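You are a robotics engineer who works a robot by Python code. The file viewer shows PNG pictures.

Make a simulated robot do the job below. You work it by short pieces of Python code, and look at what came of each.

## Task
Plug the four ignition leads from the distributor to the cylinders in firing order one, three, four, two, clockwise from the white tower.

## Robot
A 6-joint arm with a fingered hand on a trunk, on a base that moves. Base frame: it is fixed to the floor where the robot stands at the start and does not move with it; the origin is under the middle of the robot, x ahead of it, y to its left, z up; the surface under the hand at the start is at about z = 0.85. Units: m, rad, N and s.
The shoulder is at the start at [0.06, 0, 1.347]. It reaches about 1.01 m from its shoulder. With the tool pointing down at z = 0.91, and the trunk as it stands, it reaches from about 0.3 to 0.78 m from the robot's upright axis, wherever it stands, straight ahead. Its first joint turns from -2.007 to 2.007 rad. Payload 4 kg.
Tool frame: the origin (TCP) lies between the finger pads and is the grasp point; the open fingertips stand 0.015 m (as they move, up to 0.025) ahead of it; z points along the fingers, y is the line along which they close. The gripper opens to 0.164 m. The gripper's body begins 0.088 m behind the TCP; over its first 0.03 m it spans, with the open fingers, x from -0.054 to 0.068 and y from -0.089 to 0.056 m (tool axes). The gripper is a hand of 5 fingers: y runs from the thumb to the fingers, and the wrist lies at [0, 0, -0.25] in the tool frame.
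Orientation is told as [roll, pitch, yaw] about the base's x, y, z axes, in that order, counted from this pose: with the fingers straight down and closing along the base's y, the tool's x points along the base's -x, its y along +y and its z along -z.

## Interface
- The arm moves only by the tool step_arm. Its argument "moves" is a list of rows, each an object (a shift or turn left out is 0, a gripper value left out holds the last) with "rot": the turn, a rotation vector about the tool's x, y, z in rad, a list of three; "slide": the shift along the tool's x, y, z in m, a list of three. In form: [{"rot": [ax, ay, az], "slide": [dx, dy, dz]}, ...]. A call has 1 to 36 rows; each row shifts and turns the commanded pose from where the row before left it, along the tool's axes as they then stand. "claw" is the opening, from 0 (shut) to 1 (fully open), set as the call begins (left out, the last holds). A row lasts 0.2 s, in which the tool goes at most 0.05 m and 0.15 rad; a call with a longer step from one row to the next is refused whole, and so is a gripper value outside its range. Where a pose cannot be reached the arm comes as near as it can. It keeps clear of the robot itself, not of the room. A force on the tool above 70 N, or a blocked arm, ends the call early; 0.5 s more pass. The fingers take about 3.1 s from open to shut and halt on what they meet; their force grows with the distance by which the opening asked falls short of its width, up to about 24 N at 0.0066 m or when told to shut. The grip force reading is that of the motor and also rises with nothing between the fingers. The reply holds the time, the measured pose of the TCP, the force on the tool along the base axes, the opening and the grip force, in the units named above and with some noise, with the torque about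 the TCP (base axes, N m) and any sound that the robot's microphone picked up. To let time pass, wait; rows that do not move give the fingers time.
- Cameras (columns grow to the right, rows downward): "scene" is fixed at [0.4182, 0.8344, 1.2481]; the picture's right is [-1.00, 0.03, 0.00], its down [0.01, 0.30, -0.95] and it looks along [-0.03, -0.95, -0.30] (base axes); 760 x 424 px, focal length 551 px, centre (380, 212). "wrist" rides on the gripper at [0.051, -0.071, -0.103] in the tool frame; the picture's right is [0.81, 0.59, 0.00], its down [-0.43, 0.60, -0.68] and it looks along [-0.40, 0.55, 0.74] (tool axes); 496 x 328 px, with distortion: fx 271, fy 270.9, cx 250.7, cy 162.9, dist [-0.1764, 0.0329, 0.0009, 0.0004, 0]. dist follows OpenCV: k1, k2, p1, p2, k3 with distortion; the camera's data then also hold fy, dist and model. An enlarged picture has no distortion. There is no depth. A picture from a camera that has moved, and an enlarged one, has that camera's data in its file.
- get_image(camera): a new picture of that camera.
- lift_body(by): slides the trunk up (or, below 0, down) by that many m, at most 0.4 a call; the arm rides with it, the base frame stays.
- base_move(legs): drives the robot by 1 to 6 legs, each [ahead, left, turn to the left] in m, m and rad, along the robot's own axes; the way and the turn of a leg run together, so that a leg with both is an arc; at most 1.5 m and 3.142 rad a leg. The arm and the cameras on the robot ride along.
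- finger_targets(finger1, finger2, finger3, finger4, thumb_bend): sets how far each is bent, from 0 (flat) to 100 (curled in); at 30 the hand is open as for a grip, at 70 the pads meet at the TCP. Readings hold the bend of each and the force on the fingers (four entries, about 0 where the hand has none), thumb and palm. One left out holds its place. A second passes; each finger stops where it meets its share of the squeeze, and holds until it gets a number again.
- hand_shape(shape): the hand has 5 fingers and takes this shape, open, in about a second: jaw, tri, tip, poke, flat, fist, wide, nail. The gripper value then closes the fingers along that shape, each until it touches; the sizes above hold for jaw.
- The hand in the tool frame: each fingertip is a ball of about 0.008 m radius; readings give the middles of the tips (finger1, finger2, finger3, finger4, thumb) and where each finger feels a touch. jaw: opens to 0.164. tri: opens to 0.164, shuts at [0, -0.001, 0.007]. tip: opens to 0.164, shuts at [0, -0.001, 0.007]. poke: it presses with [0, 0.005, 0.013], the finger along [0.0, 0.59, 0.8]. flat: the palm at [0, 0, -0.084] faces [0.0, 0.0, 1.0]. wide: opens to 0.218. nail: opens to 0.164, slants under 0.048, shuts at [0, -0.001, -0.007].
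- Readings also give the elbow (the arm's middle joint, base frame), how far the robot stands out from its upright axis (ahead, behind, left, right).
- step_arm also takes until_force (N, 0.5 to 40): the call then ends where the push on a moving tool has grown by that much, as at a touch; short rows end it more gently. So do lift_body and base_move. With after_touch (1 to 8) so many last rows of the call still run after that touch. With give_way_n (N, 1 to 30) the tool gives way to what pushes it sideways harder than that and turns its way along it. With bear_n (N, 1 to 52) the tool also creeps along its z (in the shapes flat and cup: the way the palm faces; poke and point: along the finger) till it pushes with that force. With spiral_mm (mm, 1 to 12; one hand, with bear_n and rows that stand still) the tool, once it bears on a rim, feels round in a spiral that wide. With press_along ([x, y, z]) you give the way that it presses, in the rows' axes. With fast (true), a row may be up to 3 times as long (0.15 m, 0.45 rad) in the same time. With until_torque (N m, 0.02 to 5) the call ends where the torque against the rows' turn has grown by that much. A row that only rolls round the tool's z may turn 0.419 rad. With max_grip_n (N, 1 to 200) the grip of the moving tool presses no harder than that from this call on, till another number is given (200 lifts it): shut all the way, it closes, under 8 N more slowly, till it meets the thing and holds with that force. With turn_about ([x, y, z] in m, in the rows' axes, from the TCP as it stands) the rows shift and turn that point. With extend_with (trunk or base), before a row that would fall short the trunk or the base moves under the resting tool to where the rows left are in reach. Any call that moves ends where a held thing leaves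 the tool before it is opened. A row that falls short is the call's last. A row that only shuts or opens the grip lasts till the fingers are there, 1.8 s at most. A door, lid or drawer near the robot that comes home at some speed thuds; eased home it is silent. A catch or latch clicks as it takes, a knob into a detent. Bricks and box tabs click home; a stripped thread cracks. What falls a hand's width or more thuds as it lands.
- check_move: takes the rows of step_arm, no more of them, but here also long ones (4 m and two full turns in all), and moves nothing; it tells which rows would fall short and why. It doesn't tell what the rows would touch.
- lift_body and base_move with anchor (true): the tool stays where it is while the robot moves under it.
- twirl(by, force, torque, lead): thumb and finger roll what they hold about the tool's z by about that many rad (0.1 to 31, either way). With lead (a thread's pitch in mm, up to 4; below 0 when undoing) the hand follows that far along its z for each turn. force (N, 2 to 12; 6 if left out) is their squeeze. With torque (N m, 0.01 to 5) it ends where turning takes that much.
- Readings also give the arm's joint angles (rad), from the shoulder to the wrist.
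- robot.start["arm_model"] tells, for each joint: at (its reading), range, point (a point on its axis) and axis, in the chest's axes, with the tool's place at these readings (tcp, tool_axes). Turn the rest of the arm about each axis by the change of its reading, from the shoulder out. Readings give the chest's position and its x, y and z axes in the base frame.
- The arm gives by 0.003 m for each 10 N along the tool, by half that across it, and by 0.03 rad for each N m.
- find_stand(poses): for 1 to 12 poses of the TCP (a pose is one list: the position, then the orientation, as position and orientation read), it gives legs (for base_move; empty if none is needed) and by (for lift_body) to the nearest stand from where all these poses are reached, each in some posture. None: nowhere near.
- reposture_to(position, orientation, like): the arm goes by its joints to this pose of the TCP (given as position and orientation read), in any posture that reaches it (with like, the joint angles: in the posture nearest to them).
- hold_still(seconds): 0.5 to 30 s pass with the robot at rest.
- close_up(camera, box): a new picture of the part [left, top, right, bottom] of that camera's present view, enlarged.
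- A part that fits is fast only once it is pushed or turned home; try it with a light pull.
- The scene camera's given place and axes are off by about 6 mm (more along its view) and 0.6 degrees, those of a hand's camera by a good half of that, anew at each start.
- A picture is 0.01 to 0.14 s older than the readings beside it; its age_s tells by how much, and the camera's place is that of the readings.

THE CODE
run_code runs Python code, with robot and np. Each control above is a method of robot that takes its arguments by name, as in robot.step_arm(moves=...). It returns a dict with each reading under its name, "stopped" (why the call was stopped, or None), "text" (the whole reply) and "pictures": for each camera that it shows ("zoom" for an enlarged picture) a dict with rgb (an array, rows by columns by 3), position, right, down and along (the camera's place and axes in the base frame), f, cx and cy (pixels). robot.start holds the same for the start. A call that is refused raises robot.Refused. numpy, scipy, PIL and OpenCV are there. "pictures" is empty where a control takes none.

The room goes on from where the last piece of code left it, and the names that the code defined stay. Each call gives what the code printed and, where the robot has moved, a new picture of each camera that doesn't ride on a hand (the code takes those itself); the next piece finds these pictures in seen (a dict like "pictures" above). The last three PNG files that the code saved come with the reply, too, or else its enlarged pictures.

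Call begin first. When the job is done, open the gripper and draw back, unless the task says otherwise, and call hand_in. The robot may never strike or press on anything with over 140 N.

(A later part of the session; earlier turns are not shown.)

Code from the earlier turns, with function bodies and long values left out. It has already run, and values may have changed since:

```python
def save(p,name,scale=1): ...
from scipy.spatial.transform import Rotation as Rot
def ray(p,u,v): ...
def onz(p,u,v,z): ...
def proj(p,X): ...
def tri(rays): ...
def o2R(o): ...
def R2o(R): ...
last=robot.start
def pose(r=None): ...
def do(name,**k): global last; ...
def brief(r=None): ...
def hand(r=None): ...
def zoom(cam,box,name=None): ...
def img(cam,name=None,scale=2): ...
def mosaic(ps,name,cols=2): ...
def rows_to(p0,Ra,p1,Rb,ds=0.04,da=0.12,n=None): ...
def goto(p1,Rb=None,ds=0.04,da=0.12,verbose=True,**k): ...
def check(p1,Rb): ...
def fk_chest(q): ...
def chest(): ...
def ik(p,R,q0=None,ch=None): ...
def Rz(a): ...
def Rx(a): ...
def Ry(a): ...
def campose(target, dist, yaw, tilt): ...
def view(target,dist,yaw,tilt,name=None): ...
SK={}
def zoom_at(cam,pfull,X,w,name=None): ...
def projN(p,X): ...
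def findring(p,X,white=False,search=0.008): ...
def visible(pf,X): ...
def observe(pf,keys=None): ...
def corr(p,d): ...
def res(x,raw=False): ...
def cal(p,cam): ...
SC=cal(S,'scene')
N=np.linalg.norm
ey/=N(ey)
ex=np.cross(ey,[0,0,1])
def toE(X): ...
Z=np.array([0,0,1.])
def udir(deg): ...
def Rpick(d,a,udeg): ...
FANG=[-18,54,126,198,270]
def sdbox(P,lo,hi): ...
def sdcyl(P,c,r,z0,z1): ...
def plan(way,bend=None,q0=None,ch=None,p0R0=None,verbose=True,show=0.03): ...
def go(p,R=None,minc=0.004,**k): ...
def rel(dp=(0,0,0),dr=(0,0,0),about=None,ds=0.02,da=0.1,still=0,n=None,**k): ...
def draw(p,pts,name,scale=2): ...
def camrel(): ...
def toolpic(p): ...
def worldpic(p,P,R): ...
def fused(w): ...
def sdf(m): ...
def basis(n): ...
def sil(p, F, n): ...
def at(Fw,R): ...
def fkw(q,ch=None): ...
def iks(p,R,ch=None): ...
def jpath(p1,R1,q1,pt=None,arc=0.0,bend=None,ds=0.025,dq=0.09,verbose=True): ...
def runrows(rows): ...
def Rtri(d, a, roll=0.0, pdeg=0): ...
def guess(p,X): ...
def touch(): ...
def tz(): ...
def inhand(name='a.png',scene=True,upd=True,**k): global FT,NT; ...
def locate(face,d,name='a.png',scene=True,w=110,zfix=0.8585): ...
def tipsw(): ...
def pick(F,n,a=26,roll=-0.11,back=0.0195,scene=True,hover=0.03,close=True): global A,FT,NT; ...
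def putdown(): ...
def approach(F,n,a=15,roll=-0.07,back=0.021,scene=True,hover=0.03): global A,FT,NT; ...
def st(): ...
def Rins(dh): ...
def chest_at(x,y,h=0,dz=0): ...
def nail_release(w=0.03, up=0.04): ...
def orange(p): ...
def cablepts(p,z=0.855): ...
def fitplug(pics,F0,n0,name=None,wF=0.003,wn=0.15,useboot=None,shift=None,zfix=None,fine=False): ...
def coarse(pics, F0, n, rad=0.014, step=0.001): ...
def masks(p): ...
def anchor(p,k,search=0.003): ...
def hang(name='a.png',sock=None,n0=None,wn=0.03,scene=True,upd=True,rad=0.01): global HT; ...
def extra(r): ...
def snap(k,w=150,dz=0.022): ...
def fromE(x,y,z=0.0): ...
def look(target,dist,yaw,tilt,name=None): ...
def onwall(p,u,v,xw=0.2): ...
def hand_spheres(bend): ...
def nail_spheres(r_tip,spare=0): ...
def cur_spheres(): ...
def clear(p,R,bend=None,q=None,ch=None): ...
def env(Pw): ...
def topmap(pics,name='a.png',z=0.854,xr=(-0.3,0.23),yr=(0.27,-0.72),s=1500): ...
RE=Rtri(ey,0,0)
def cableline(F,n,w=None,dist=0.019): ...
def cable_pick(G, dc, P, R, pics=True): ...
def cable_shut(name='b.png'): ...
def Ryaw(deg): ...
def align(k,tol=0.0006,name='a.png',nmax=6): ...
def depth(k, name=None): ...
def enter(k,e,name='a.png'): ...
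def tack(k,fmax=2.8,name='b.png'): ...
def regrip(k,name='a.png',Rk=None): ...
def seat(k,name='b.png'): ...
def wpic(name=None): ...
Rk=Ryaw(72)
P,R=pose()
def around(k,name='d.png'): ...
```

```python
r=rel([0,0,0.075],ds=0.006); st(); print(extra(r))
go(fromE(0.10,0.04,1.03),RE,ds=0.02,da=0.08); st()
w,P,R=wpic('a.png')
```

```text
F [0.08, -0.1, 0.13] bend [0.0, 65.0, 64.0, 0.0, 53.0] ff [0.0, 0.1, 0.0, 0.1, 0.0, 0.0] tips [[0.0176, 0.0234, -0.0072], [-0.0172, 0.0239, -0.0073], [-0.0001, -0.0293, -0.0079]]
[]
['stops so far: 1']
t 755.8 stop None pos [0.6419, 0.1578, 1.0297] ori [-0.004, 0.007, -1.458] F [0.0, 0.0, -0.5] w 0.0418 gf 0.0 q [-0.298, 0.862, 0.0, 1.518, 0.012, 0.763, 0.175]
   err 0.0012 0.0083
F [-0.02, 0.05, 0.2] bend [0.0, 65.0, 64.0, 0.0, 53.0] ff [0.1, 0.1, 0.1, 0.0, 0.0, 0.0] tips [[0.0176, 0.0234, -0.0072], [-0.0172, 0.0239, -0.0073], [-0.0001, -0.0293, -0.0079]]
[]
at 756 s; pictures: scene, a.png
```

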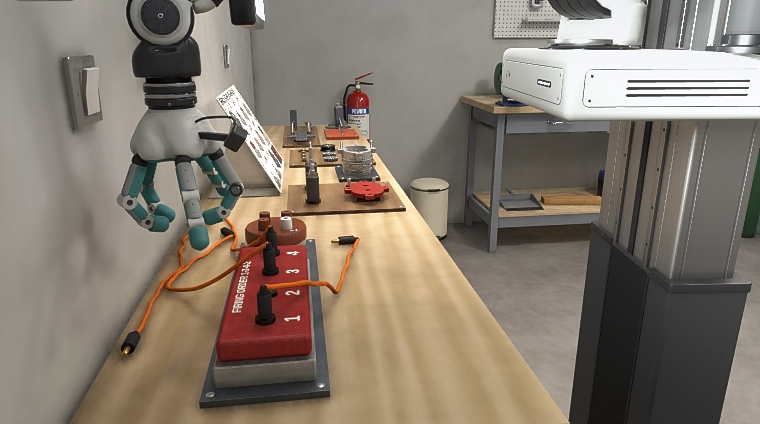

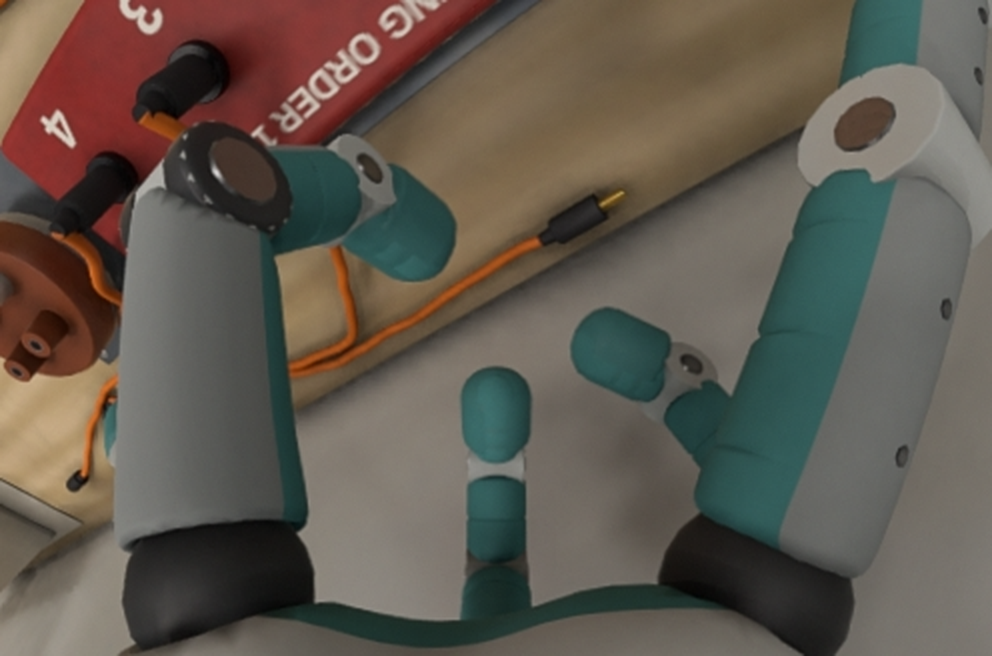

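```python
print(FANG)
for b in range(0,101,10):
    sp,nm=hand_spheres([b]*5)
    o=[]
    for key in('f3.0','f3.1','f3.2','f3.tip'):
        i=nm.index(key); o.append((round(N(sp[i,:2]),4),round(sp[i,2],4)))
    print(b,o)
F0,d0=guess(cal(zoom_at('scene',SC,fromE(0.19,0.04,0.86),126),'scene'),fromE(0.19,0.055,0.86)); print(toE(F0),d0@ex,d0@ey)
F,n,P,R=locate(F0,d0,'b.png')
print(n@ex,n@ey)
```

```text
[-18, 54, 126, 198, 270]
0 [(np.float64(0.046), np.float64(-0.087)), (np.float64(0.085), np.float64(-0.053)), (np.float64(0.105), np.float64(-0.028)), (np.float64(0.118), np.float64(-0.0105))]
10 [(np.float64(0.046), np.float64(-0.087)), (np.float64(0.0817), np.float64(-0.0503)), (np.float64(0.099), np.float64(-0.0233)), (np.float64(0.1085), np.float64(-0.0047))]
20 [(np.float64(0.046), np.float64(-0.087)), (np.float64(0.0783), np.float64(-0.0477)), (np.float64(0.093), np.float64(-0.0187)), (np.float64(0.099), np.float64(0.0012))]
30 [(np.float64(0.046), np.float64(-0.087)), (np.float64(0.075), np.float64(-0.045)), (np.float64(0.087), np.float64(-0.014)), (np.float64(0.0895), np.float64(0.007))]
40 [(np.float64(0.046), np.float64(-0.087)), (np.float64(0.0677), np.float64(-0.041)), (np.float64(0.073), np.float64(-0.012)), (np.float64(0.0698), np.float64(0.007))]
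50 [(np.float64(0.046), np.float64(-0.087)), (np.float64(0.06), np.float64(-0.038)), (np.float64(0.058), np.float64(-0.0097)), (np.float64(0.049), np.float64(0.007))]
60 [(np.float64(0.046), np.float64(-0.087)), (np.float64(0.052), np.float64(-0.036)), (np.float64(0.042), np.float64(-0.007)), (np.float64(0.027), np.float64(0.007))]
70 [(np.float64(0.046), np.float64(-0.087)), (np.float64(0.047), np.float64(-0.036)), (np.float64(0.027), np.float64(-0.006)), (np.float64(0.0085), np.float64(0.007))]
80 [(np.float64(0.046), np.float64(-0.087)), (np.float64(0.04), np.float64(-0.036)), (np.float64(0.013), np.float64(-0.016)), (np.float64(0.009), np.float64(-0.008))]
90 [(np.float64(0.046), np.float64(-0.087)), (np.float64(0.0335), np.float64(-0.038)), (np.float64(0.0045), np.float64(-0.0255)), (np.float64(0.015), np.float64(-0.0275))]
100 [(np.float64(0.046), np.float64(-0.087)), (np.float64(0.027), np.float64(-0.04)), (np.float64(0.004), np.float64(-0.035)), (np.float64(0.021), np.float64(-0.047))]
[0.1871 0.0482 0.8588] -0.02444833535174321 0.9997010947770981
face [0.7314 0.1765 0.8585] n [-0.1383  0.9896  0.0397] E [0.1901 0.0481 0.8585] [(22, 35), (19, 36)] 0.163 [0.0025 0.0001]
-0.028040373281084722 0.9988179279282027
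at 756 s; pictures: b.png
```

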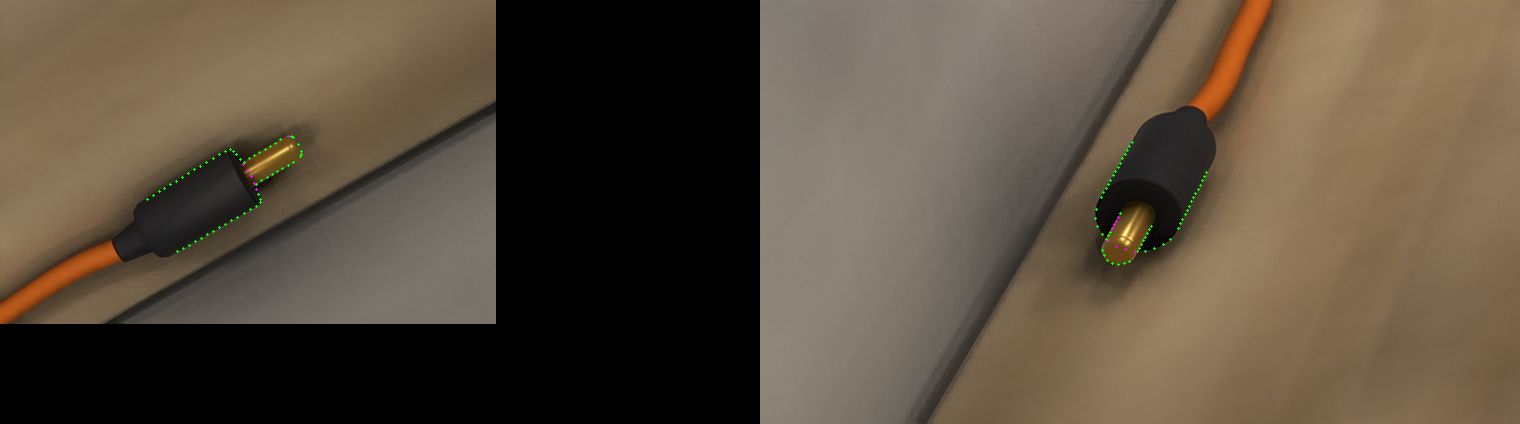

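```python
w,P,R=wpic()
C=toE(cablepts(w,0.854))
for y in np.arange(0.0,-0.14,-0.01):
    k=(np.abs(C[:,1]-y)<0.003)&(C[:,0]>0.165)
    if k.sum(): print(round(y,3),np.percentile(C[k,0],[5,50,95]).round(4),k.sum())
z=zoom_at('wrist',w,fromE(0.2,0.02,0.855),110); P,R=fused(z); z=worldpic(z,P,R)
im=np.asarray(z['rgb']).astype(float)
for x in np.arange(0.2,0.232,0.002):
    uv=[projN(z,fromE(x,y,0.85)) for y in np.arange(0.0,0.06,0.005)]
    print(round(x,3),np.mean([im[int(v),int(u)] for u,v in uv if 0<=v<im.shape[0] and 0<=u<im.shape[1]],0).round())
R36=Ryaw(36)
plan([(fromE(0.117,0.0,1.0),R36),(fromE(0.117,0.0,0.867),R36)],bend=[66,66,32,66,66])
```

```text
0.0 [0.1869 0.1905 0.1945] 28
-0.01 [0.1857 0.1894 0.1932] 26
-0.02 [0.1855 0.1894 0.1931] 27
-0.03 [0.1864 0.1899 0.1936] 25
-0.04 [0.1865 0.1903 0.1943] 26
-0.05 [0.1867 0.1905 0.1943] 25
-0.06 [0.1868 0.1908 0.1945] 21
-0.07 [0.1878 0.1914 0.1951] 20
-0.08 [0.1891 0.1924 0.1957] 18
-0.09 [0.1899 0.1935 0.1971] 19
-0.1 [0.1905 0.1938 0.1974] 20
-0.11 [0.1899 0.1934 0.1967] 18
-0.12 [0.1887 0.1924 0.1964] 20
-0.13 [0.1886 0.1919 0.1956] 18
-0.14 [0.1668 0.1763 0.1951] 37
0.2 [38. 34. 30.]
0.202 [47. 42. 36.]
0.204 [51. 45. 37.]
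0.206 [68. 58. 46.]
0.208 [90. 76. 57.]
0.21 [97. 82. 62.]
0.212 [100.  86.  66.]
0.214 [101.  86.  67.]
0.216 [40. 37. 32.]
0.218 [48. 45. 41.]
0.22 [70. 67. 62.]
0.222 [83. 79. 73.]
0.224 [86. 81. 75.]
0.226 [89. 84. 77.]
0.228 [91. 86. 79.]
0.23 [96. 90. 83.]
[0.664 0.121 1.   ] q [-0.23  0.94  1.45  0.    0.74 -0.51] margin 0.66 err 0.0 min|q6| 0.74 {'wall': (0.0007, 'f3.2'), 'switch': (0.023, 'wrist')}
[0.664 0.121 0.867] q [-0.23  1.24  1.29  0.    0.61 -0.51] margin 0.7 err 0.0 min|q6| 0.61 {'table': (0.002, 'f1.tip'), 'wall': (0.0007, 'f3.2'), 'plate': (0.0103, 'f1.2'), 'cover': (0.0119, 'f1.1'), 'switch': (0.023, 'wrist'), 'plug_c3': (0.0163, 'cam'), 'head': (0.007, 'f1.1')}
at 756 s; pictures: 1194_zoom.png
```

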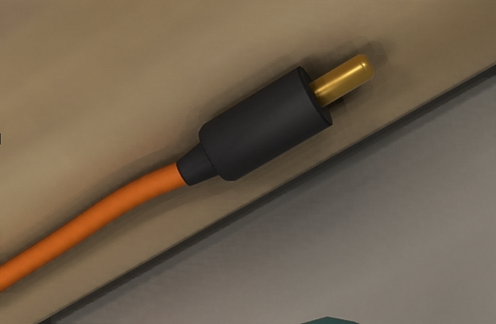

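```python
go(fromE(0.10,0.01,1.03),R36,ds=0.02,da=0.08)
r=do('finger_targets',finger1=66,finger2=66,finger3=33,finger4=66,thumb_bend=66); do('hold_still',seconds=1.0); st()
print(toE(tipsw()))
T=np.array(last['fingertips'][2]); print(T)
tgt=fromE(0.2025,0.002,0.90)-R36@T
plan([(tgt,R36),(tgt-Z*0.04,R36)])
```

```text
t 758.2 stop None pos [0.6474, 0.1281, 1.03] ori [0.001, -0.004, -0.83] F [0.9, 0.2, -0.4] w 0.0418 gf 0.1 q [-0.253, 0.852, 0.0, 1.538, -0.002, 0.749, -0.489]
   err 0.0014 0.0045
F [-0.23, 0.15, 0.08] bend [64.0, 66.0, 34.0, 65.0, 66.0] ff [0.0, 0.0, 0.1, 0.0, 0.0, 0.0] tips [[0.0089, 0.0124, 0.0065], [-0.048, 0.0664, 0.0069], [-0.0003, -0.016, 0.0056]]
[]
[[ 0.0846  0.0208  1.0235]
 [ 0.105   0.024   1.0239]
 [ 0.1821  0.0096  1.0236]
 [ 0.106  -0.0078  1.023 ]
 [ 0.0874 -0.0001  1.0249]]
[-0.048   0.0664  0.0069]
[0.667 0.123 0.907] q [-0.24  1.15  1.34  0.    0.65 -0.51] margin 0.69 err 0.0 min|q6| 0.65 {'wall': (0.0008, 'f3.2'), 'cover': (0.0212, 'f1.1'), 'switch': (0.0194, 'wrist'), 'head': (0.0248, 'f1.2')}
[0.667 0.123 0.867] q [-0.24  1.24  1.27  0.    0.62 -0.51] margin 0.78 err 0.0 min|q6| 0.62 {'table': (0.0019, 'f1.tip'), 'wall': (0.0008, 'f3.2'), 'plate': (0.0112, 'f1.2'), 'cover': (0.0146, 'f1.1'), 'switch': (0.0195, 'wrist'), 'plug_c3': (0.0195, 'cam'), 'head': (0.0096, 'f1.1')}
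at 761 s; pictures: scene
```

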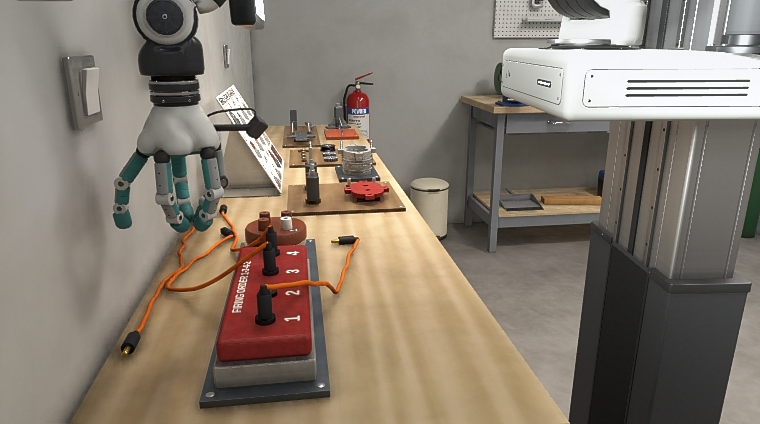

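```python
go(tgt*[1,1,0]+Z*0.96-ex*0.008,R36,ds=0.01,minc=0.0,until_force=4)
go(tgt-Z*0.015,R36,ds=0.005,minc=0.0,until_force=3); st()
tp=tipsw(); print(toE(tp))
mosaic([zoom_at('scene',SC,tp[2]-Z*0.015,126),zoom('wrist',[150,130,350,262])],'a.png')
```

```text
t 764.1 stop None pos [0.6591, 0.1217, 0.9592] ori [0.001, -0.003, -0.834] F [0.0, 0.0, 0.5] w 0.0041 gf 0.0 q [-0.239, 1.014, 0.0, 1.445, -0.003, 0.679, -0.499]
   err 0.001 0.0039
[0.667 0.123 0.892] q [-0.24  1.18  1.32  0.    0.64 -0.51] margin 0.75 err 0.0 min|q6| 0.64 {'table': (0.0269, 'f1.tip'), 'wall': (-0.001, 'f3.2'), 'cover': (0.0166, 'f1.1'), 'switch': (0.0194, 'wrist'), 'plug_c3': (0.0263, 'cam'), 'head': (0.0203, 'f5.1')}
Traceback (most recent call last):
  File "code108", line 2, in <module>
    go(tgt-Z*0.015,R36,ds=0.005,minc=0.0,until_force=3); st()
    ~~^^^^^^^^^^^^^^^^^^^^^^^^^^^^^^^^^^^^^^^^^^^^^^^^^
  File "code14", line 65, in go
    plan([(p,R)]); raise RuntimeError('path not clear')
                   ^^^^^^^^^^^^^^^^^^^^^^^^^^^^^^^^^^^^
RuntimeError: path not clear
at 764 s; pictures: scene
```

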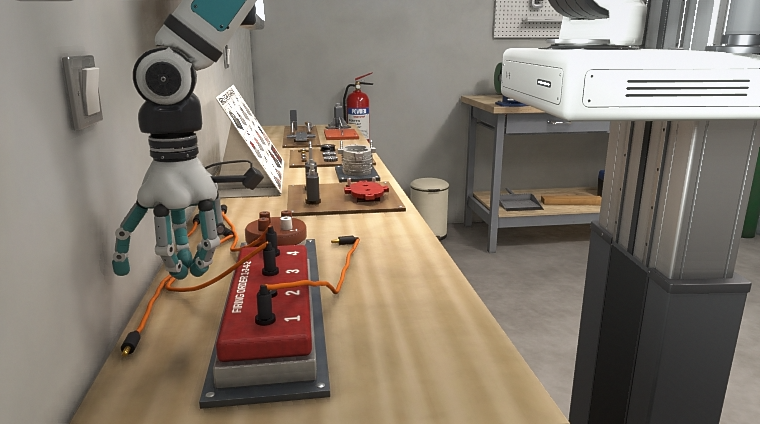

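```python
goto(tgt-Z*0.015,R36,ds=0.005,until_force=3); st()
tp=tipsw(); print(toE(tp))
mosaic([zoom_at('scene',SC,tp[2]-Z*0.015,126),zoom('wrist',[150,130,350,262])],'a.png')
```

```text
t 767.3 stop None pos [0.6662, 0.1251, 0.8918] ori [-0.003, -0.002, -0.825] F [0.2, 0.2, -0.6] w 0.0041 gf 0.0 q [-0.239, 1.18, 0.0, 1.319, -0.005, 0.639, -0.506]
   err 0.0026 0.0076
F [0.32, 0.21, -0.26] bend [66.0, 66.0, 33.0, 66.0, 66.0] ff [0.0, 0.1, 0.1, 0.0, 0.0, 0.0] tips [[0.0089, 0.0124, 0.0065], [-0.0491, 0.0685, 0.007], [-0.0003, -0.016, 0.0056]]
[]
[[ 0.1063  0.0133  0.8871]
 [ 0.1237  0.018   0.8866]
 [ 0.2033  0.0046  0.8861]
 [ 0.124  -0.0132  0.8859]
 [ 0.1063 -0.0062  0.8876]]
at 768 s; pictures: scene, a.png
```

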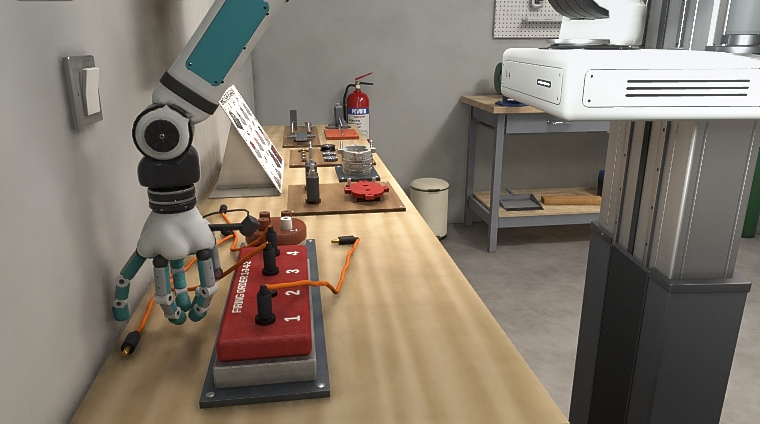

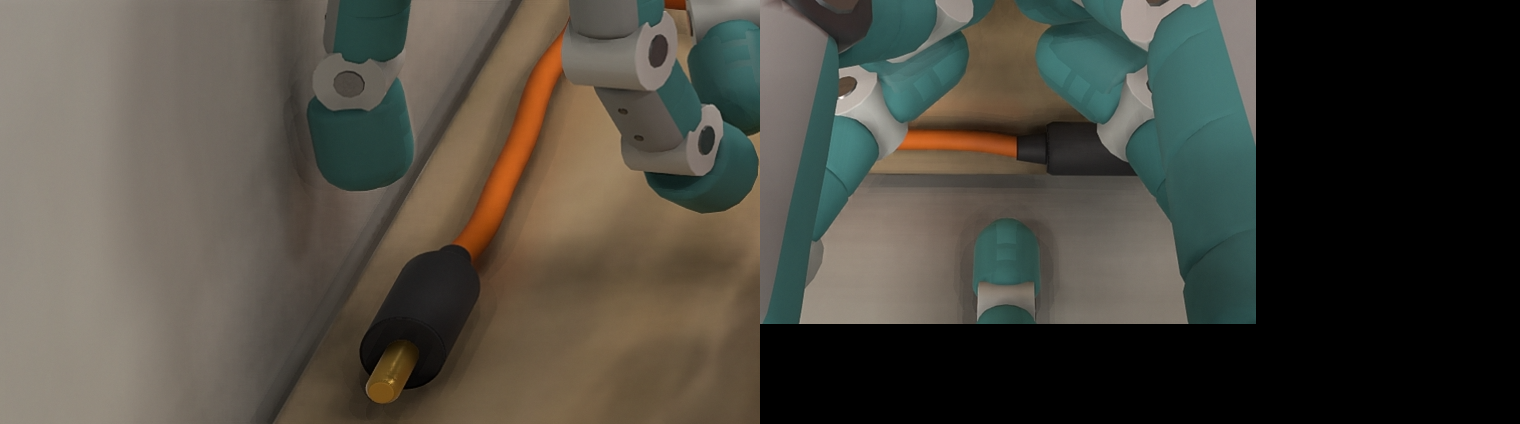

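```python
tp=tipsw()
r=rel(Z*(0.8595-tp[2][2])-ey*0.002,ds=0.002,until_force=2.5); print(r['stopped']); st()
tp=tipsw(); print(toE(tp))
ps=[zoom_at('scene',SC,tp[2],126)]
for b in(36,39,42):
    r=do('finger_targets',finger3=b); print(b,r['force'] if 'force' in r else '',r['finger forces'])
st(); tp=tipsw(); print(toE(tp))
ps+=[zoom_at('scene',SC,tp[2],126),zoom('wrist',[150,130,350,262])]
mosaic(ps,'b.png')
```

```text
None
F [0.06, 0.42, -0.11] bend [66.0, 66.0, 33.0, 66.0, 66.0] ff [0.1, 0.0, 0.0, 0.1, 0.1, 0.0] tips [[0.0089, 0.0124, 0.0065], [-0.0491, 0.0685, 0.007], [-0.0003, -0.016, 0.0056]]
[]
[[ 0.1058  0.0111  0.8612]
 [ 0.1232  0.0158  0.8607]
 [ 0.2027  0.0023  0.8601]
 [ 0.1234 -0.0154  0.86  ]
 [ 0.1057 -0.0085  0.8617]]
36  [0.0, 0.0, 0.1, 0.0, 0.1, 0.0]
39  [0.0, 0.1, 0.1, 0.0, 0.0, 0.0]
42  [0.0, 0.1, 0.1, 0.0, 0.1, 0.2]
F [0.01, 0.02, 0.07] bend [66.0, 66.0, 42.0, 66.0, 66.0] ff [0.0, 0.1, 0.1, 0.1, 0.0, 0.0] tips [[0.0089, 0.0124, 0.0065], [-0.0394, 0.0521, 0.0072], [-0.0003, -0.016, 0.0056]]
[]
[[ 0.1058  0.0111  0.8612]
 [ 0.1231  0.0158  0.8606]
 [ 0.1838  0.0004  0.8599]
 [ 0.1234 -0.0154  0.8599]
 [ 0.1057 -0.0085  0.8616]]
at 775 s; pictures: scene, b.png
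```

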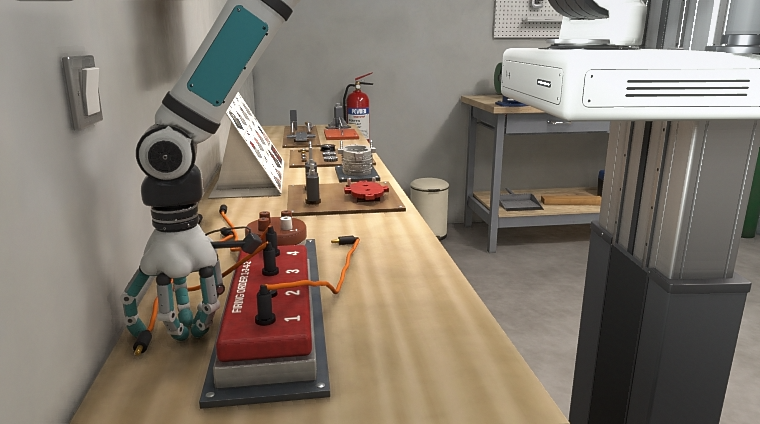

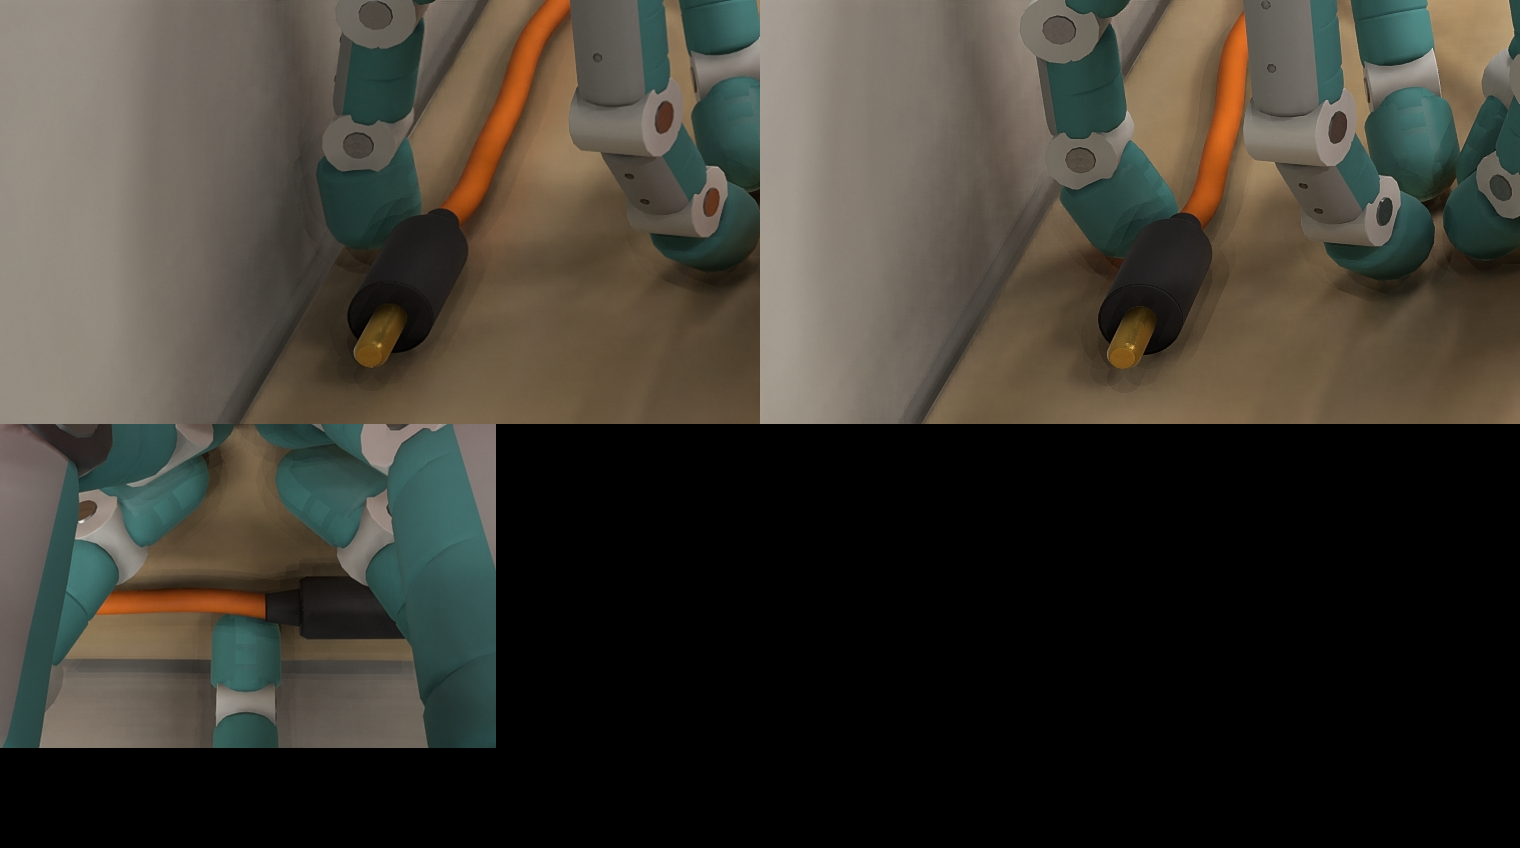

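```python
for b in(45,48,51,53,55):
    r=do('finger_targets',finger3=b); print(b,r['finger forces'])
st(); tp=tipsw(); print(toE(tp))
ps=[zoom_at('scene',SC,tp[2],126),zoom('wrist',[150,130,350,262])]
mosaic(ps,'b.png')
```

```text
45 [0.0, 0.0, 0.0, 0.1, 0.0, 0.0]
48 [0.0, 0.1, 0.0, 0.1, 0.1, 0.0]
51 [0.0, 0.1, 0.0, 0.0, 0.0, 0.0]
53 [0.0, 0.0, 0.1, 0.1, 0.0, 0.1]
55 [0.1, 0.1, 0.1, 0.0, 0.0, 0.1]
F [0.1, -0.2, 0.37] bend [66.0, 66.0, 55.0, 66.0, 66.0] ff [0.1, 0.0, 0.0, 0.0, 0.0, 0.1] tips [[0.0089, 0.0124, 0.0065], [-0.0224, 0.0304, 0.0075], [-0.0003, -0.016, 0.0056]]
[]
[[ 0.1058  0.0111  0.8613]
 [ 0.1232  0.0158  0.8607]
 [ 0.1562  0.0012  0.8598]
 [ 0.1234 -0.0155  0.86  ]
 [ 0.1058 -0.0085  0.8617]]
at 780 s; pictures: scene, b.png
```

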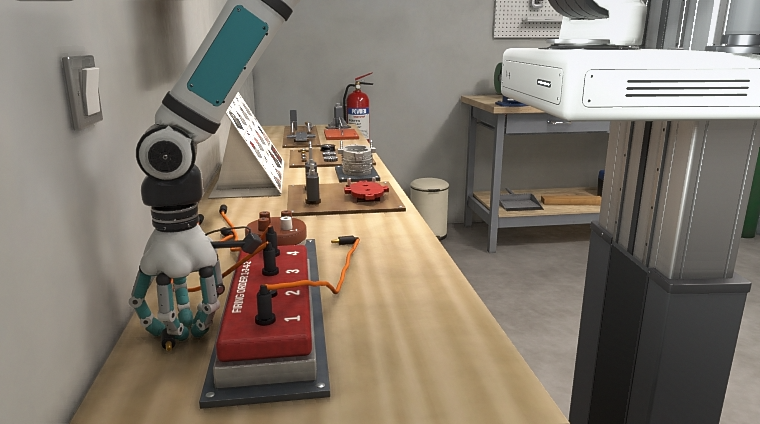

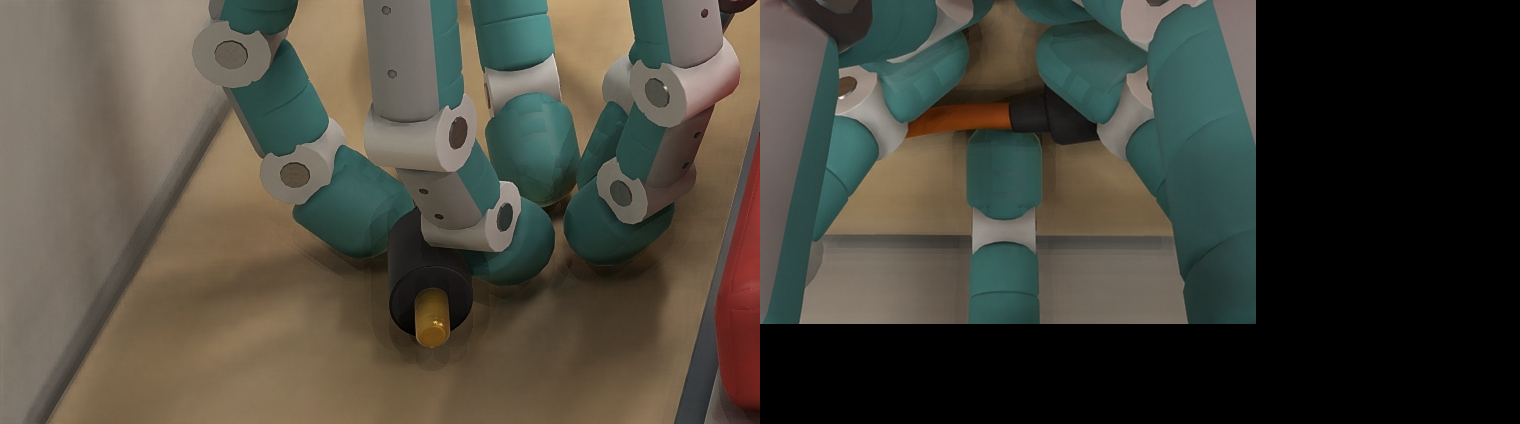

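```python
r=do('finger_targets',finger3=52); r=do('finger_targets',finger3=46); do('hold_still',seconds=1)
rel(Z*0.04,ds=0.005,until_force=4); st()
go(fromE(0.10,0.02,1.02),R36,ds=0.015)
go(fromE(0.10,0.02,1.03),RE,ds=0.015,da=0.08)
r=do('hand_shape',shape='nail'); do('step_arm',moves=[{}]*8,claw=0.018/0.164); st()
w,P,R=wpic('a.png')
topmap([w,cal(img('scene'),'scene')],'b.png',xr=(0,0.23),yr=(0.15,-0.4),s=2000)
```

```text
F [0.11, 0.07, -0.21] bend [66.0, 66.0, 46.0, 66.0, 66.0] ff [0.0, 0.1, 0.0, 0.1, 0.0, 0.0] tips [[0.0089, 0.0124, 0.0065], [-0.0336, 0.0463, 0.0066], [-0.0003, -0.016, 0.0056]]
[]
t 786.8 stop None pos [0.6458, 0.1381, 1.023] ori [0.006, 0.001, -0.832] F [-1.1, -0.2, -0.9] w 0.004 gf 0.1 q [-0.267, 0.866, 0.0, 1.532, 0.007, 0.737, -0.478]
   err 0.0032 0.0061
t 788.7 stop None pos [0.6453, 0.1405, 1.028] ori [-0.007, -0.005, -1.461] F [-0.1, -0.2, 0.0] w 0.004 gf 0.0 q [-0.272, 0.859, 0.0, 1.529, -0.003, 0.757, 0.162]
   err 0.0027 0.0087
F [0.04, 0.27, 0.09] bend [0.0, 72.0, 72.0, 0.0, 60.0] ff [0.0, 0.0, 0.1, 0.1, 0.0, 0.0] tips [[0.0106, 0.0134, -0.0078], [-0.0102, 0.0126, -0.0076], [-0.0004, -0.0178, -0.0082]]
[]
at 794 s; pictures: scene, a.png, b.png
```

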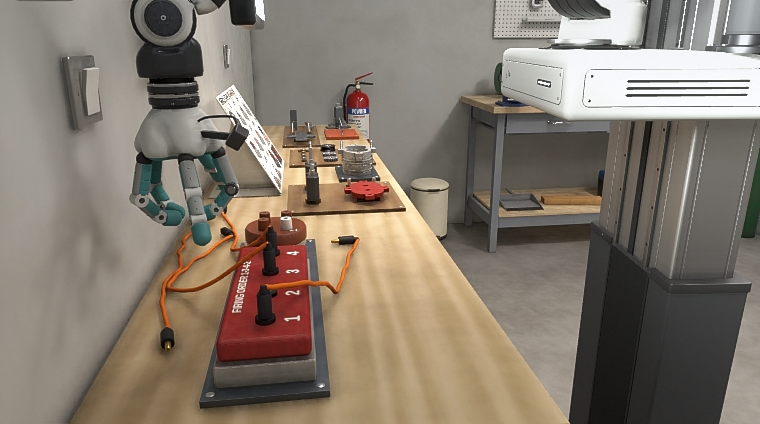

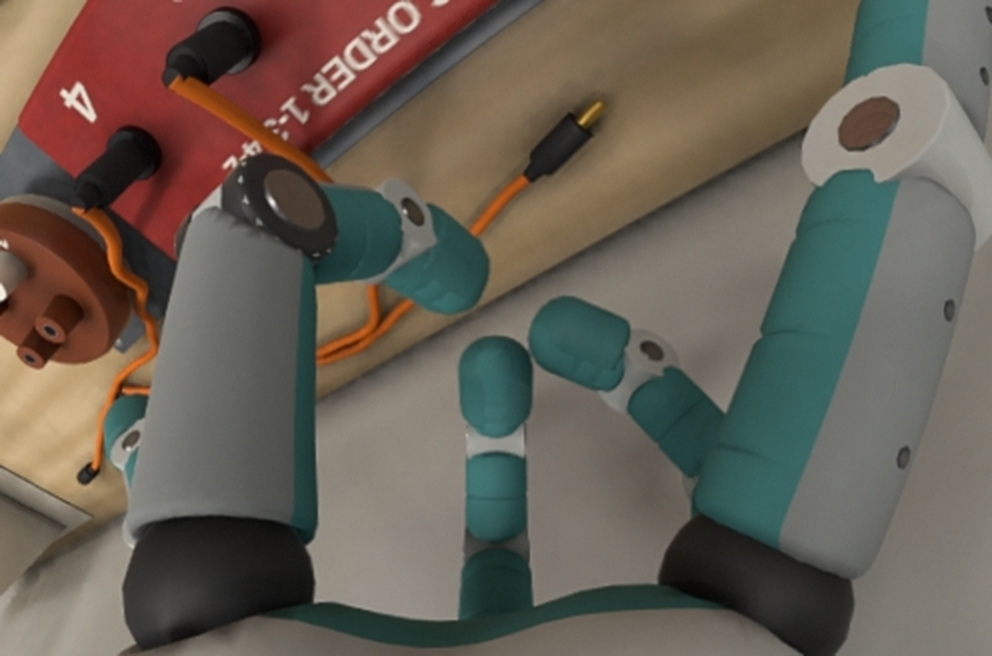

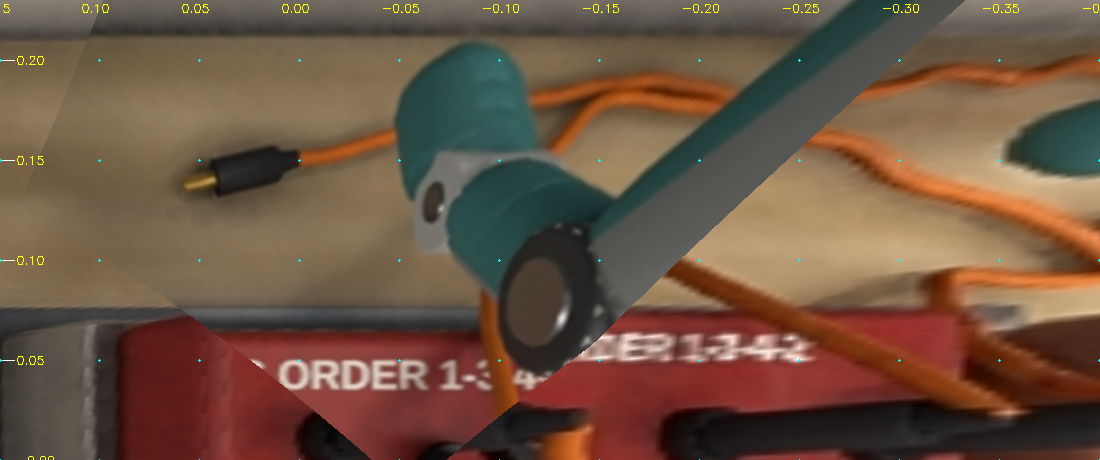

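```python
F0,d0=guess(w,fromE(0.14,0.048,0.86))
F,n,P,R=locate(F0,d0,'b.png')
G,dc=cableline(F,n,w); print(toE(G),dc@ex,dc@ey)
Rg=Rtri(dc,0,0); Pg=G-Rg@np.array([0,-0.0015,0]); 
for tilt in(0,4,8):
    Rt=Rot.from_rotvec(-ey*np.radians(tilt)).as_matrix()@Rg
    print(tilt,toE(Pg-Rt[:,2]*0.25))
    plan([(fromE(0.11,-0.017,0.96),Rt),(Pg*[1,1,0]+Z*0.885,Rt),(Pg*[1,1,0]+Z*0.853,Rt)])
```

```text
face [0.6823 0.1663 0.8583] n [-0.3437  0.9387  0.0274] E [0.1401 0.0433 0.8583] [(22, 35), (16, 36)] 0.128 [0.0029 0.0001]
neck [0.1502 0.002  0.8583] cable dir E [ 0.11 -0.99] pts 127 smax 0.029
[ 0.1524 -0.0169  0.8583] -0.11373023154583183 0.9935116679901307
0 [ 0.1539 -0.0167  1.1083]
[0.659 0.103 0.96 ] q [-0.21  1.01  1.46  0.    0.67 -0.02] margin 0.68 err 0.0 min|q6| 0.67 {}
[0.703 0.108 0.885] q [-0.2   1.27  1.14  0.    0.72 -0.03] margin 0.69 err 0.0 min|q6| 0.68 {'wall': (-0.0006, 'f3.1'), 'cover': (0.0219, 'f1.tip'), 'switch': (-0.0135, 'wrist'), 'head': (0.0283, 'f1.tip')}
[0.703 0.108 0.853] q [-0.2   1.35  1.08  0.    0.71 -0.03] margin 0.7 err 0.0 min|q6| 0.71 {'table': (0.0015, 'f2.tip'), 'wall': (-0.0006, 'f3.1'), 'plate': (0.021, 'f1.tip'), 'cover': (0.0272, 'cam'), 'switch': (-0.0082, 'wrist'), 'head': (0.0261, 'f5.1')}
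4 [ 0.1364 -0.0167  1.1077]
[0.659 0.103 0.96 ] q [-0.21  0.97  1.53 -0.01  0.56 -0.01] margin 0.7 err 0.0 min|q6| 0.56 {}
[0.703 0.108 0.885] q [-0.2   1.23  1.23 -0.01  0.6  -0.02] margin 0.81 err 0.0 min|q6| 0.57 {'wall': (0.0021, 'f3.1'), 'cover': (0.02, 'f1.tip'), 'switch': (0.0039, 'wrist'), 'head': (0.0262, 'f1.tip')}
[0.703 0.108 0.853] q [-0.2   1.31  1.17 -0.01  0.59 -0.02] margin 0.82 err 0.0 min|q6| 0.59 {'table': (0.0003, 'f5.tip'), 'wall': (0.0021, 'f3.1'), 'plate': (0.0202, 'f1.2'), 'cover': (0.0198, 'cam'), 'switch': (0.0078, 'wrist'), 'head': (0.0237, 'f5.1')}
8 [ 0.1191 -0.0167  1.1059]
[0.659 0.103 0.96 ] q [-0.21  0.95  1.6  -0.03  0.45  0.01] margin 0.73 err 0.0 min|q6| 0.45 {}
[0.703 0.108 0.885] q [-0.21  1.2   1.32 -0.02  0.49  0.  ] margin 0.93 err 0.0 min|q6| 0.46 {'wall': (0.005, 'f3.1'), 'cover': (0.0187, 'f1.tip'), 'switch': (0.0213, 'wrist'), 'head': (0.0246, 'f1.tip')}
[0.703 0.108 0.853] q [-0.21  1.28  1.26 -0.03  0.47  0.  ] margin 0.94 err 0.0 min|q6| 0.47 {'table': (-0.0014, 'f1.tip'), 'wall': (0.005, 'f3.1'), 'plate': (0.0176, 'f5.1'), 'cover': (0.0128, 'cam'), 'switch': (0.0247, 'wrist'), 'c2': (0.028, 'cam'), 'head': (0.0215, 'f5.1')}
at 794 s; pictures: b.png
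```

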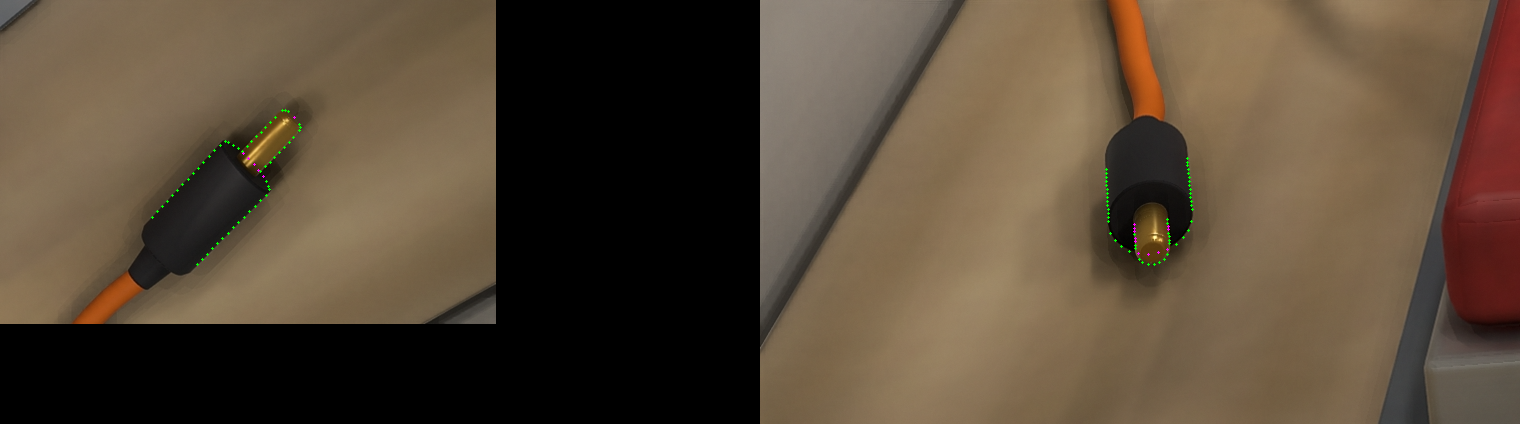

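```python
go(fromE(0.10,-0.005,1.03),R36,ds=0.02,da=0.08)
r=do('hand_shape',shape='jaw')
r=do('finger_targets',finger1=67,finger2=67,finger3=42,finger4=67,thumb_bend=67); do('hold_still',seconds=1.0); do('finger_targets',finger1=67,finger2=67,finger3=42,finger4=67,thumb_bend=67); st()
go(fromE(0.116,-0.005,0.92),R36,ds=0.015)
go(fromE(0.116,-0.005,0.885),R36,ds=0.005,until_force=3); tp=tipsw(); print(toE(tp))
r=rel(Z*(0.8595-tp[2][2]),ds=0.002,until_force=2.5); print(r['stopped']); st()
tp=tipsw(); print(toE(tp))
for b in(47,51,54,57,59,61):
    r=do('finger_targets',finger3=b); print(b,r['finger forces'])
st(); tp=tipsw(); print(toE(tp))
ps=[zoom_at('scene',SC,tp[2],126),zoom('wrist',[150,130,350,262])]
mosaic(ps,'b.png')
```

```text
t 796.1 stop None pos [0.6475, 0.1131, 1.0304] ori [-0.003, -0.001, -0.831] F [-0.4, 0.4, -0.1] w 0.0186 gf 0.0 q [-0.229, 0.848, 0.0, 1.545, -0.002, 0.749, -0.513]
   err 0.0009 0.0032
F [-0.3, -0.07, -0.27] bend [67.0, 67.0, 42.0, 67.0, 67.0] ff [0.0, 0.0, 0.0, 0.1, 0.0, 0.0] tips [[0.0082, 0.0111, 0.0071], [-0.039, 0.0531, 0.0074], [0.0, -0.0143, 0.0075]]
[]
t 802.8 stop None pos [0.6634, 0.1165, 0.9178] ori [0.003, 0.001, -0.833] F [0.1, 0.1, -0.5] w 0.0021 gf 0.2 q [-0.225, 1.108, 0.0, 1.388, 0.007, 0.642, -0.522]
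   err 0.0024 0.0034
t 804.7 stop None pos [0.6645, 0.1152, 0.8873] ori [0.003, 0.001, -0.833] F [0.3, -0.6, -0.3] w 0.0021 gf 0.0 q [-0.223, 1.18, 0.0, 1.339, 0.007, 0.616, -0.524]
   err 0.0025 0.0034
[[ 0.1042  0.0029  0.8804]
 [ 0.12    0.0071  0.8803]
 [ 0.1817 -0.0065  0.8801]
 [ 0.1204 -0.0201  0.8796]
 [ 0.1043 -0.0145  0.8798]]
None
F [0.07, 0.19, -0.12] bend [67.0, 67.0, 42.0, 67.0, 67.0] ff [0.1, 0.0, 0.1, 0.0, 0.0, 0.0] tips [[0.0082, 0.0111, 0.0071], [-0.039, 0.0531, 0.0074], [0.0, -0.0143, 0.0075]]
[]
[[ 0.1027  0.0031  0.8606]
 [ 0.1185  0.0073  0.8605]
 [ 0.1802 -0.0062  0.8602]
 [ 0.1188 -0.0199  0.8598]
 [ 0.1028 -0.0142  0.86  ]]
47 [0.0, 0.0, 0.1, 0.1, 0.1, 0.1]
51 [0.1, 0.0, 0.0, 0.0, 0.0, 0.1]
54 [0.0, 0.0, 0.1, 0.1, 0.0, 0.1]
57 [0.1, 0.3, 0.1, 0.1, 0.1, 0.0]
59 [0.0, 3.0, 0.1, 0.0, 0.1, 0.0]
61 [0.1, 2.6, 0.4, 0.0, 0.0, 0.1]
F [0.06, -0.18, 1.29] bend [67.0, 65.0, 60.0, 67.0, 67.0] ff [0.0, 2.7, 0.1, 0.0, 0.0, 0.0] tips [[0.0141, 0.0101, 0.0068], [-0.0159, 0.0232, 0.0076], [0.0001, -0.013, 0.0061]]
['touch: [-, [0.0123, 0.0122, 0.013], -, -, -]']
[[ 0.1019  0.0018  0.8614]
 [ 0.114   0.0113  0.8616]
 [ 0.1422 -0.0053  0.8608]
 [ 0.1186 -0.02    0.8605]
 [ 0.1035 -0.0136  0.8621]]
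at 815 s; pictures: scene, b.png
```

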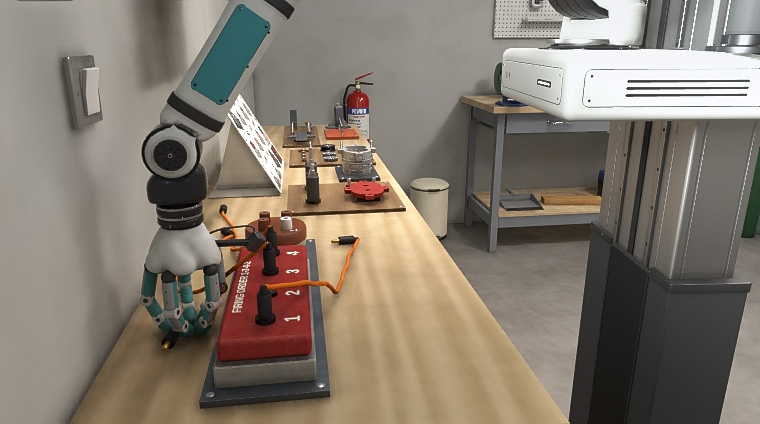

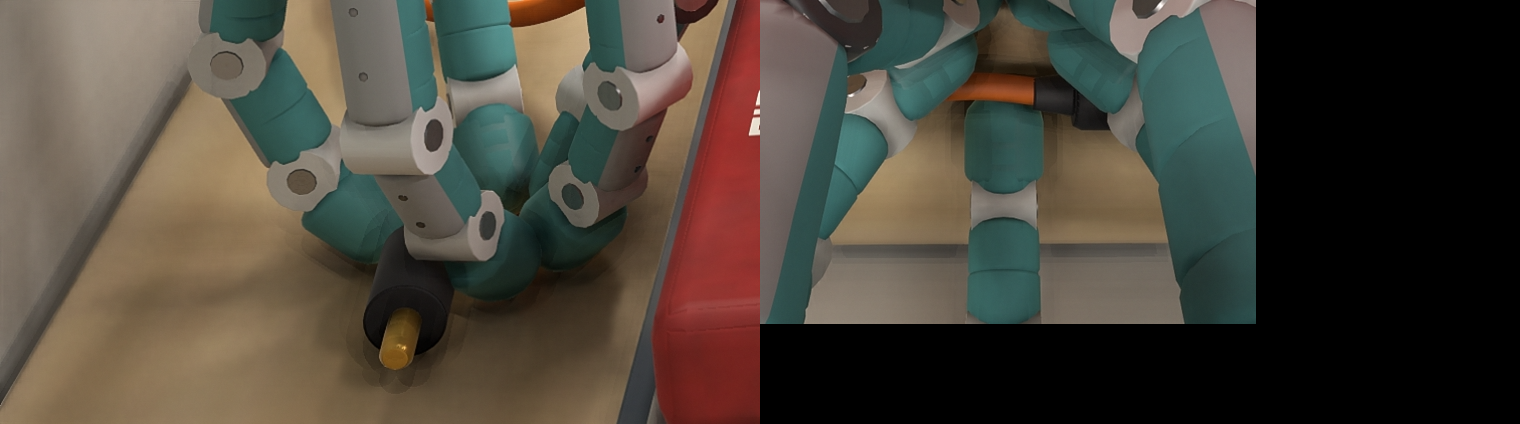

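```python
do('hold_still',seconds=2)
r=do('finger_targets',finger3=57); r=do('finger_targets',finger3=53);r=do('finger_targets',finger3=46); do('hold_still',seconds=1)
rel(Z*0.04,ds=0.005,until_force=4); st()
go(fromE(0.10,0.0,1.02),R36,ds=0.015)
go(fromE(0.10,0.0,1.03),RE,ds=0.015,da=0.08)
r=do('hand_shape',shape='nail'); do('step_arm',moves=[{}]*8,claw=0.018/0.164); st()
go(fromE(0.12,-0.015,0.94),RE,ds=0.015); st()
w,P,R=wpic('a.png')
F0,d0=guess(w,fromE(0.14,0.048,0.86))
F,n,P,R=locate(F0,d0,'b.png')
G,dc=cableline(F,n,w); print(toE(G),dc@ex,dc@ey)
Rg=Rtri(dc,0,0); Pg=G-Rg@np.array([0,-0.0015,0]); 
plan([(Pg*[1,1,0]+Z*0.895,Rg),(Pg*[1,1,0]+Z*0.853,Rg)])
```

```text
F [-0.39, -0.06, 0.02] bend [67.0, 67.0, 46.0, 67.0, 67.0] ff [0.1, 0.2, 0.0, 0.0, 0.0, 0.0] tips [[0.0078, 0.0106, 0.0072], [-0.0339, 0.0459, 0.0072], [0.0004, -0.014, 0.0064]]
[]
t 827.6 stop None pos [0.6493, 0.1202, 1.0198] ori [0.0, -0.007, -0.833] F [-0.6, -0.9, 0.6] w 0.0018 gf 0.1 q [-0.241, 0.869, 0.0, 1.534, -0.007, 0.733, -0.494]
   err 0.0025 0.0071
t 829.6 stop None pos [0.645, 0.1195, 1.0293] ori [-0.003, 0.003, -1.463] F [0.3, 0.0, 0.4] w 0.0018 gf 0.0 q [-0.236, 0.846, 0.0, 1.55, 0.005, 0.747, 0.12]
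   err 0.0025 0.0052
F [0.18, 0.15, -0.08] bend [0.0, 72.0, 72.0, 0.0, 60.0] ff [0.0, 0.0, 0.0, 0.0, 0.0, 0.0] tips [[0.0106, 0.0145, -0.0077], [-0.0102, 0.0146, -0.0081], [0.0, -0.0164, -0.0068]]
[]
t 837.3 stop None pos [0.6708, 0.1063, 0.9391] ori [-0.002, 0.003, -1.458] F [-0.1, 1.3, -0.2] w 0.0185 gf 0.1 q [-0.206, 1.073, 0.0, 1.388, 0.007, 0.682, 0.087]
   err 0.0022 0.0041
F [0.33, 0.56, 0.13] bend [0.0, 72.0, 72.0, 0.0, 60.0] ff [0.0, 0.1, 0.0, 0.0, 0.0, 0.0] tips [[0.0106, 0.0145, -0.0077], [-0.0102, 0.0146, -0.0081], [0.0, -0.0164, -0.0068]]
[]
face [0.6717 0.1663 0.8583] n [-0.347   0.9377  0.0203] E [0.1295 0.0445 0.8583] [(23, 34), (10, 36)] 0.105 [ 0.0017 -0.0003]
neck [0.1398 0.0032 0.8583] cable dir E [ 0.13 -0.99] pts 278 smax 0.03
[ 0.1424 -0.0156  0.8583] -0.13476380794259754 0.9908777503147453
[0.693 0.108 0.895] q [-0.21  1.22  1.21  0.    0.7  -0.04] margin 0.71 err 0.0 min|q6| 0.69 {'wall': (0.0083, 'f3.1'), 'cover': (0.024, 'f5.1'), 'switch': (-0.0038, 'wrist'), 'head': (0.0238, 'f1.tip')}
[0.693 0.108 0.853] q [-0.21  1.33  1.14  0.    0.68 -0.04] margin 0.73 err 0.0 min|q6| 0.68 {'table': (0.0015, 'f2.tip'), 'wall': (0.0083, 'f3.1'), 'plate': (0.0089, 'f1.tip'), 'cover': (0.0217, 'f5.1'), 'switch': (-0.0012, 'wrist'), 'head': (0.0157, 'f5.1')}
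at 838 s; pictures: scene, a.png, b.png
```

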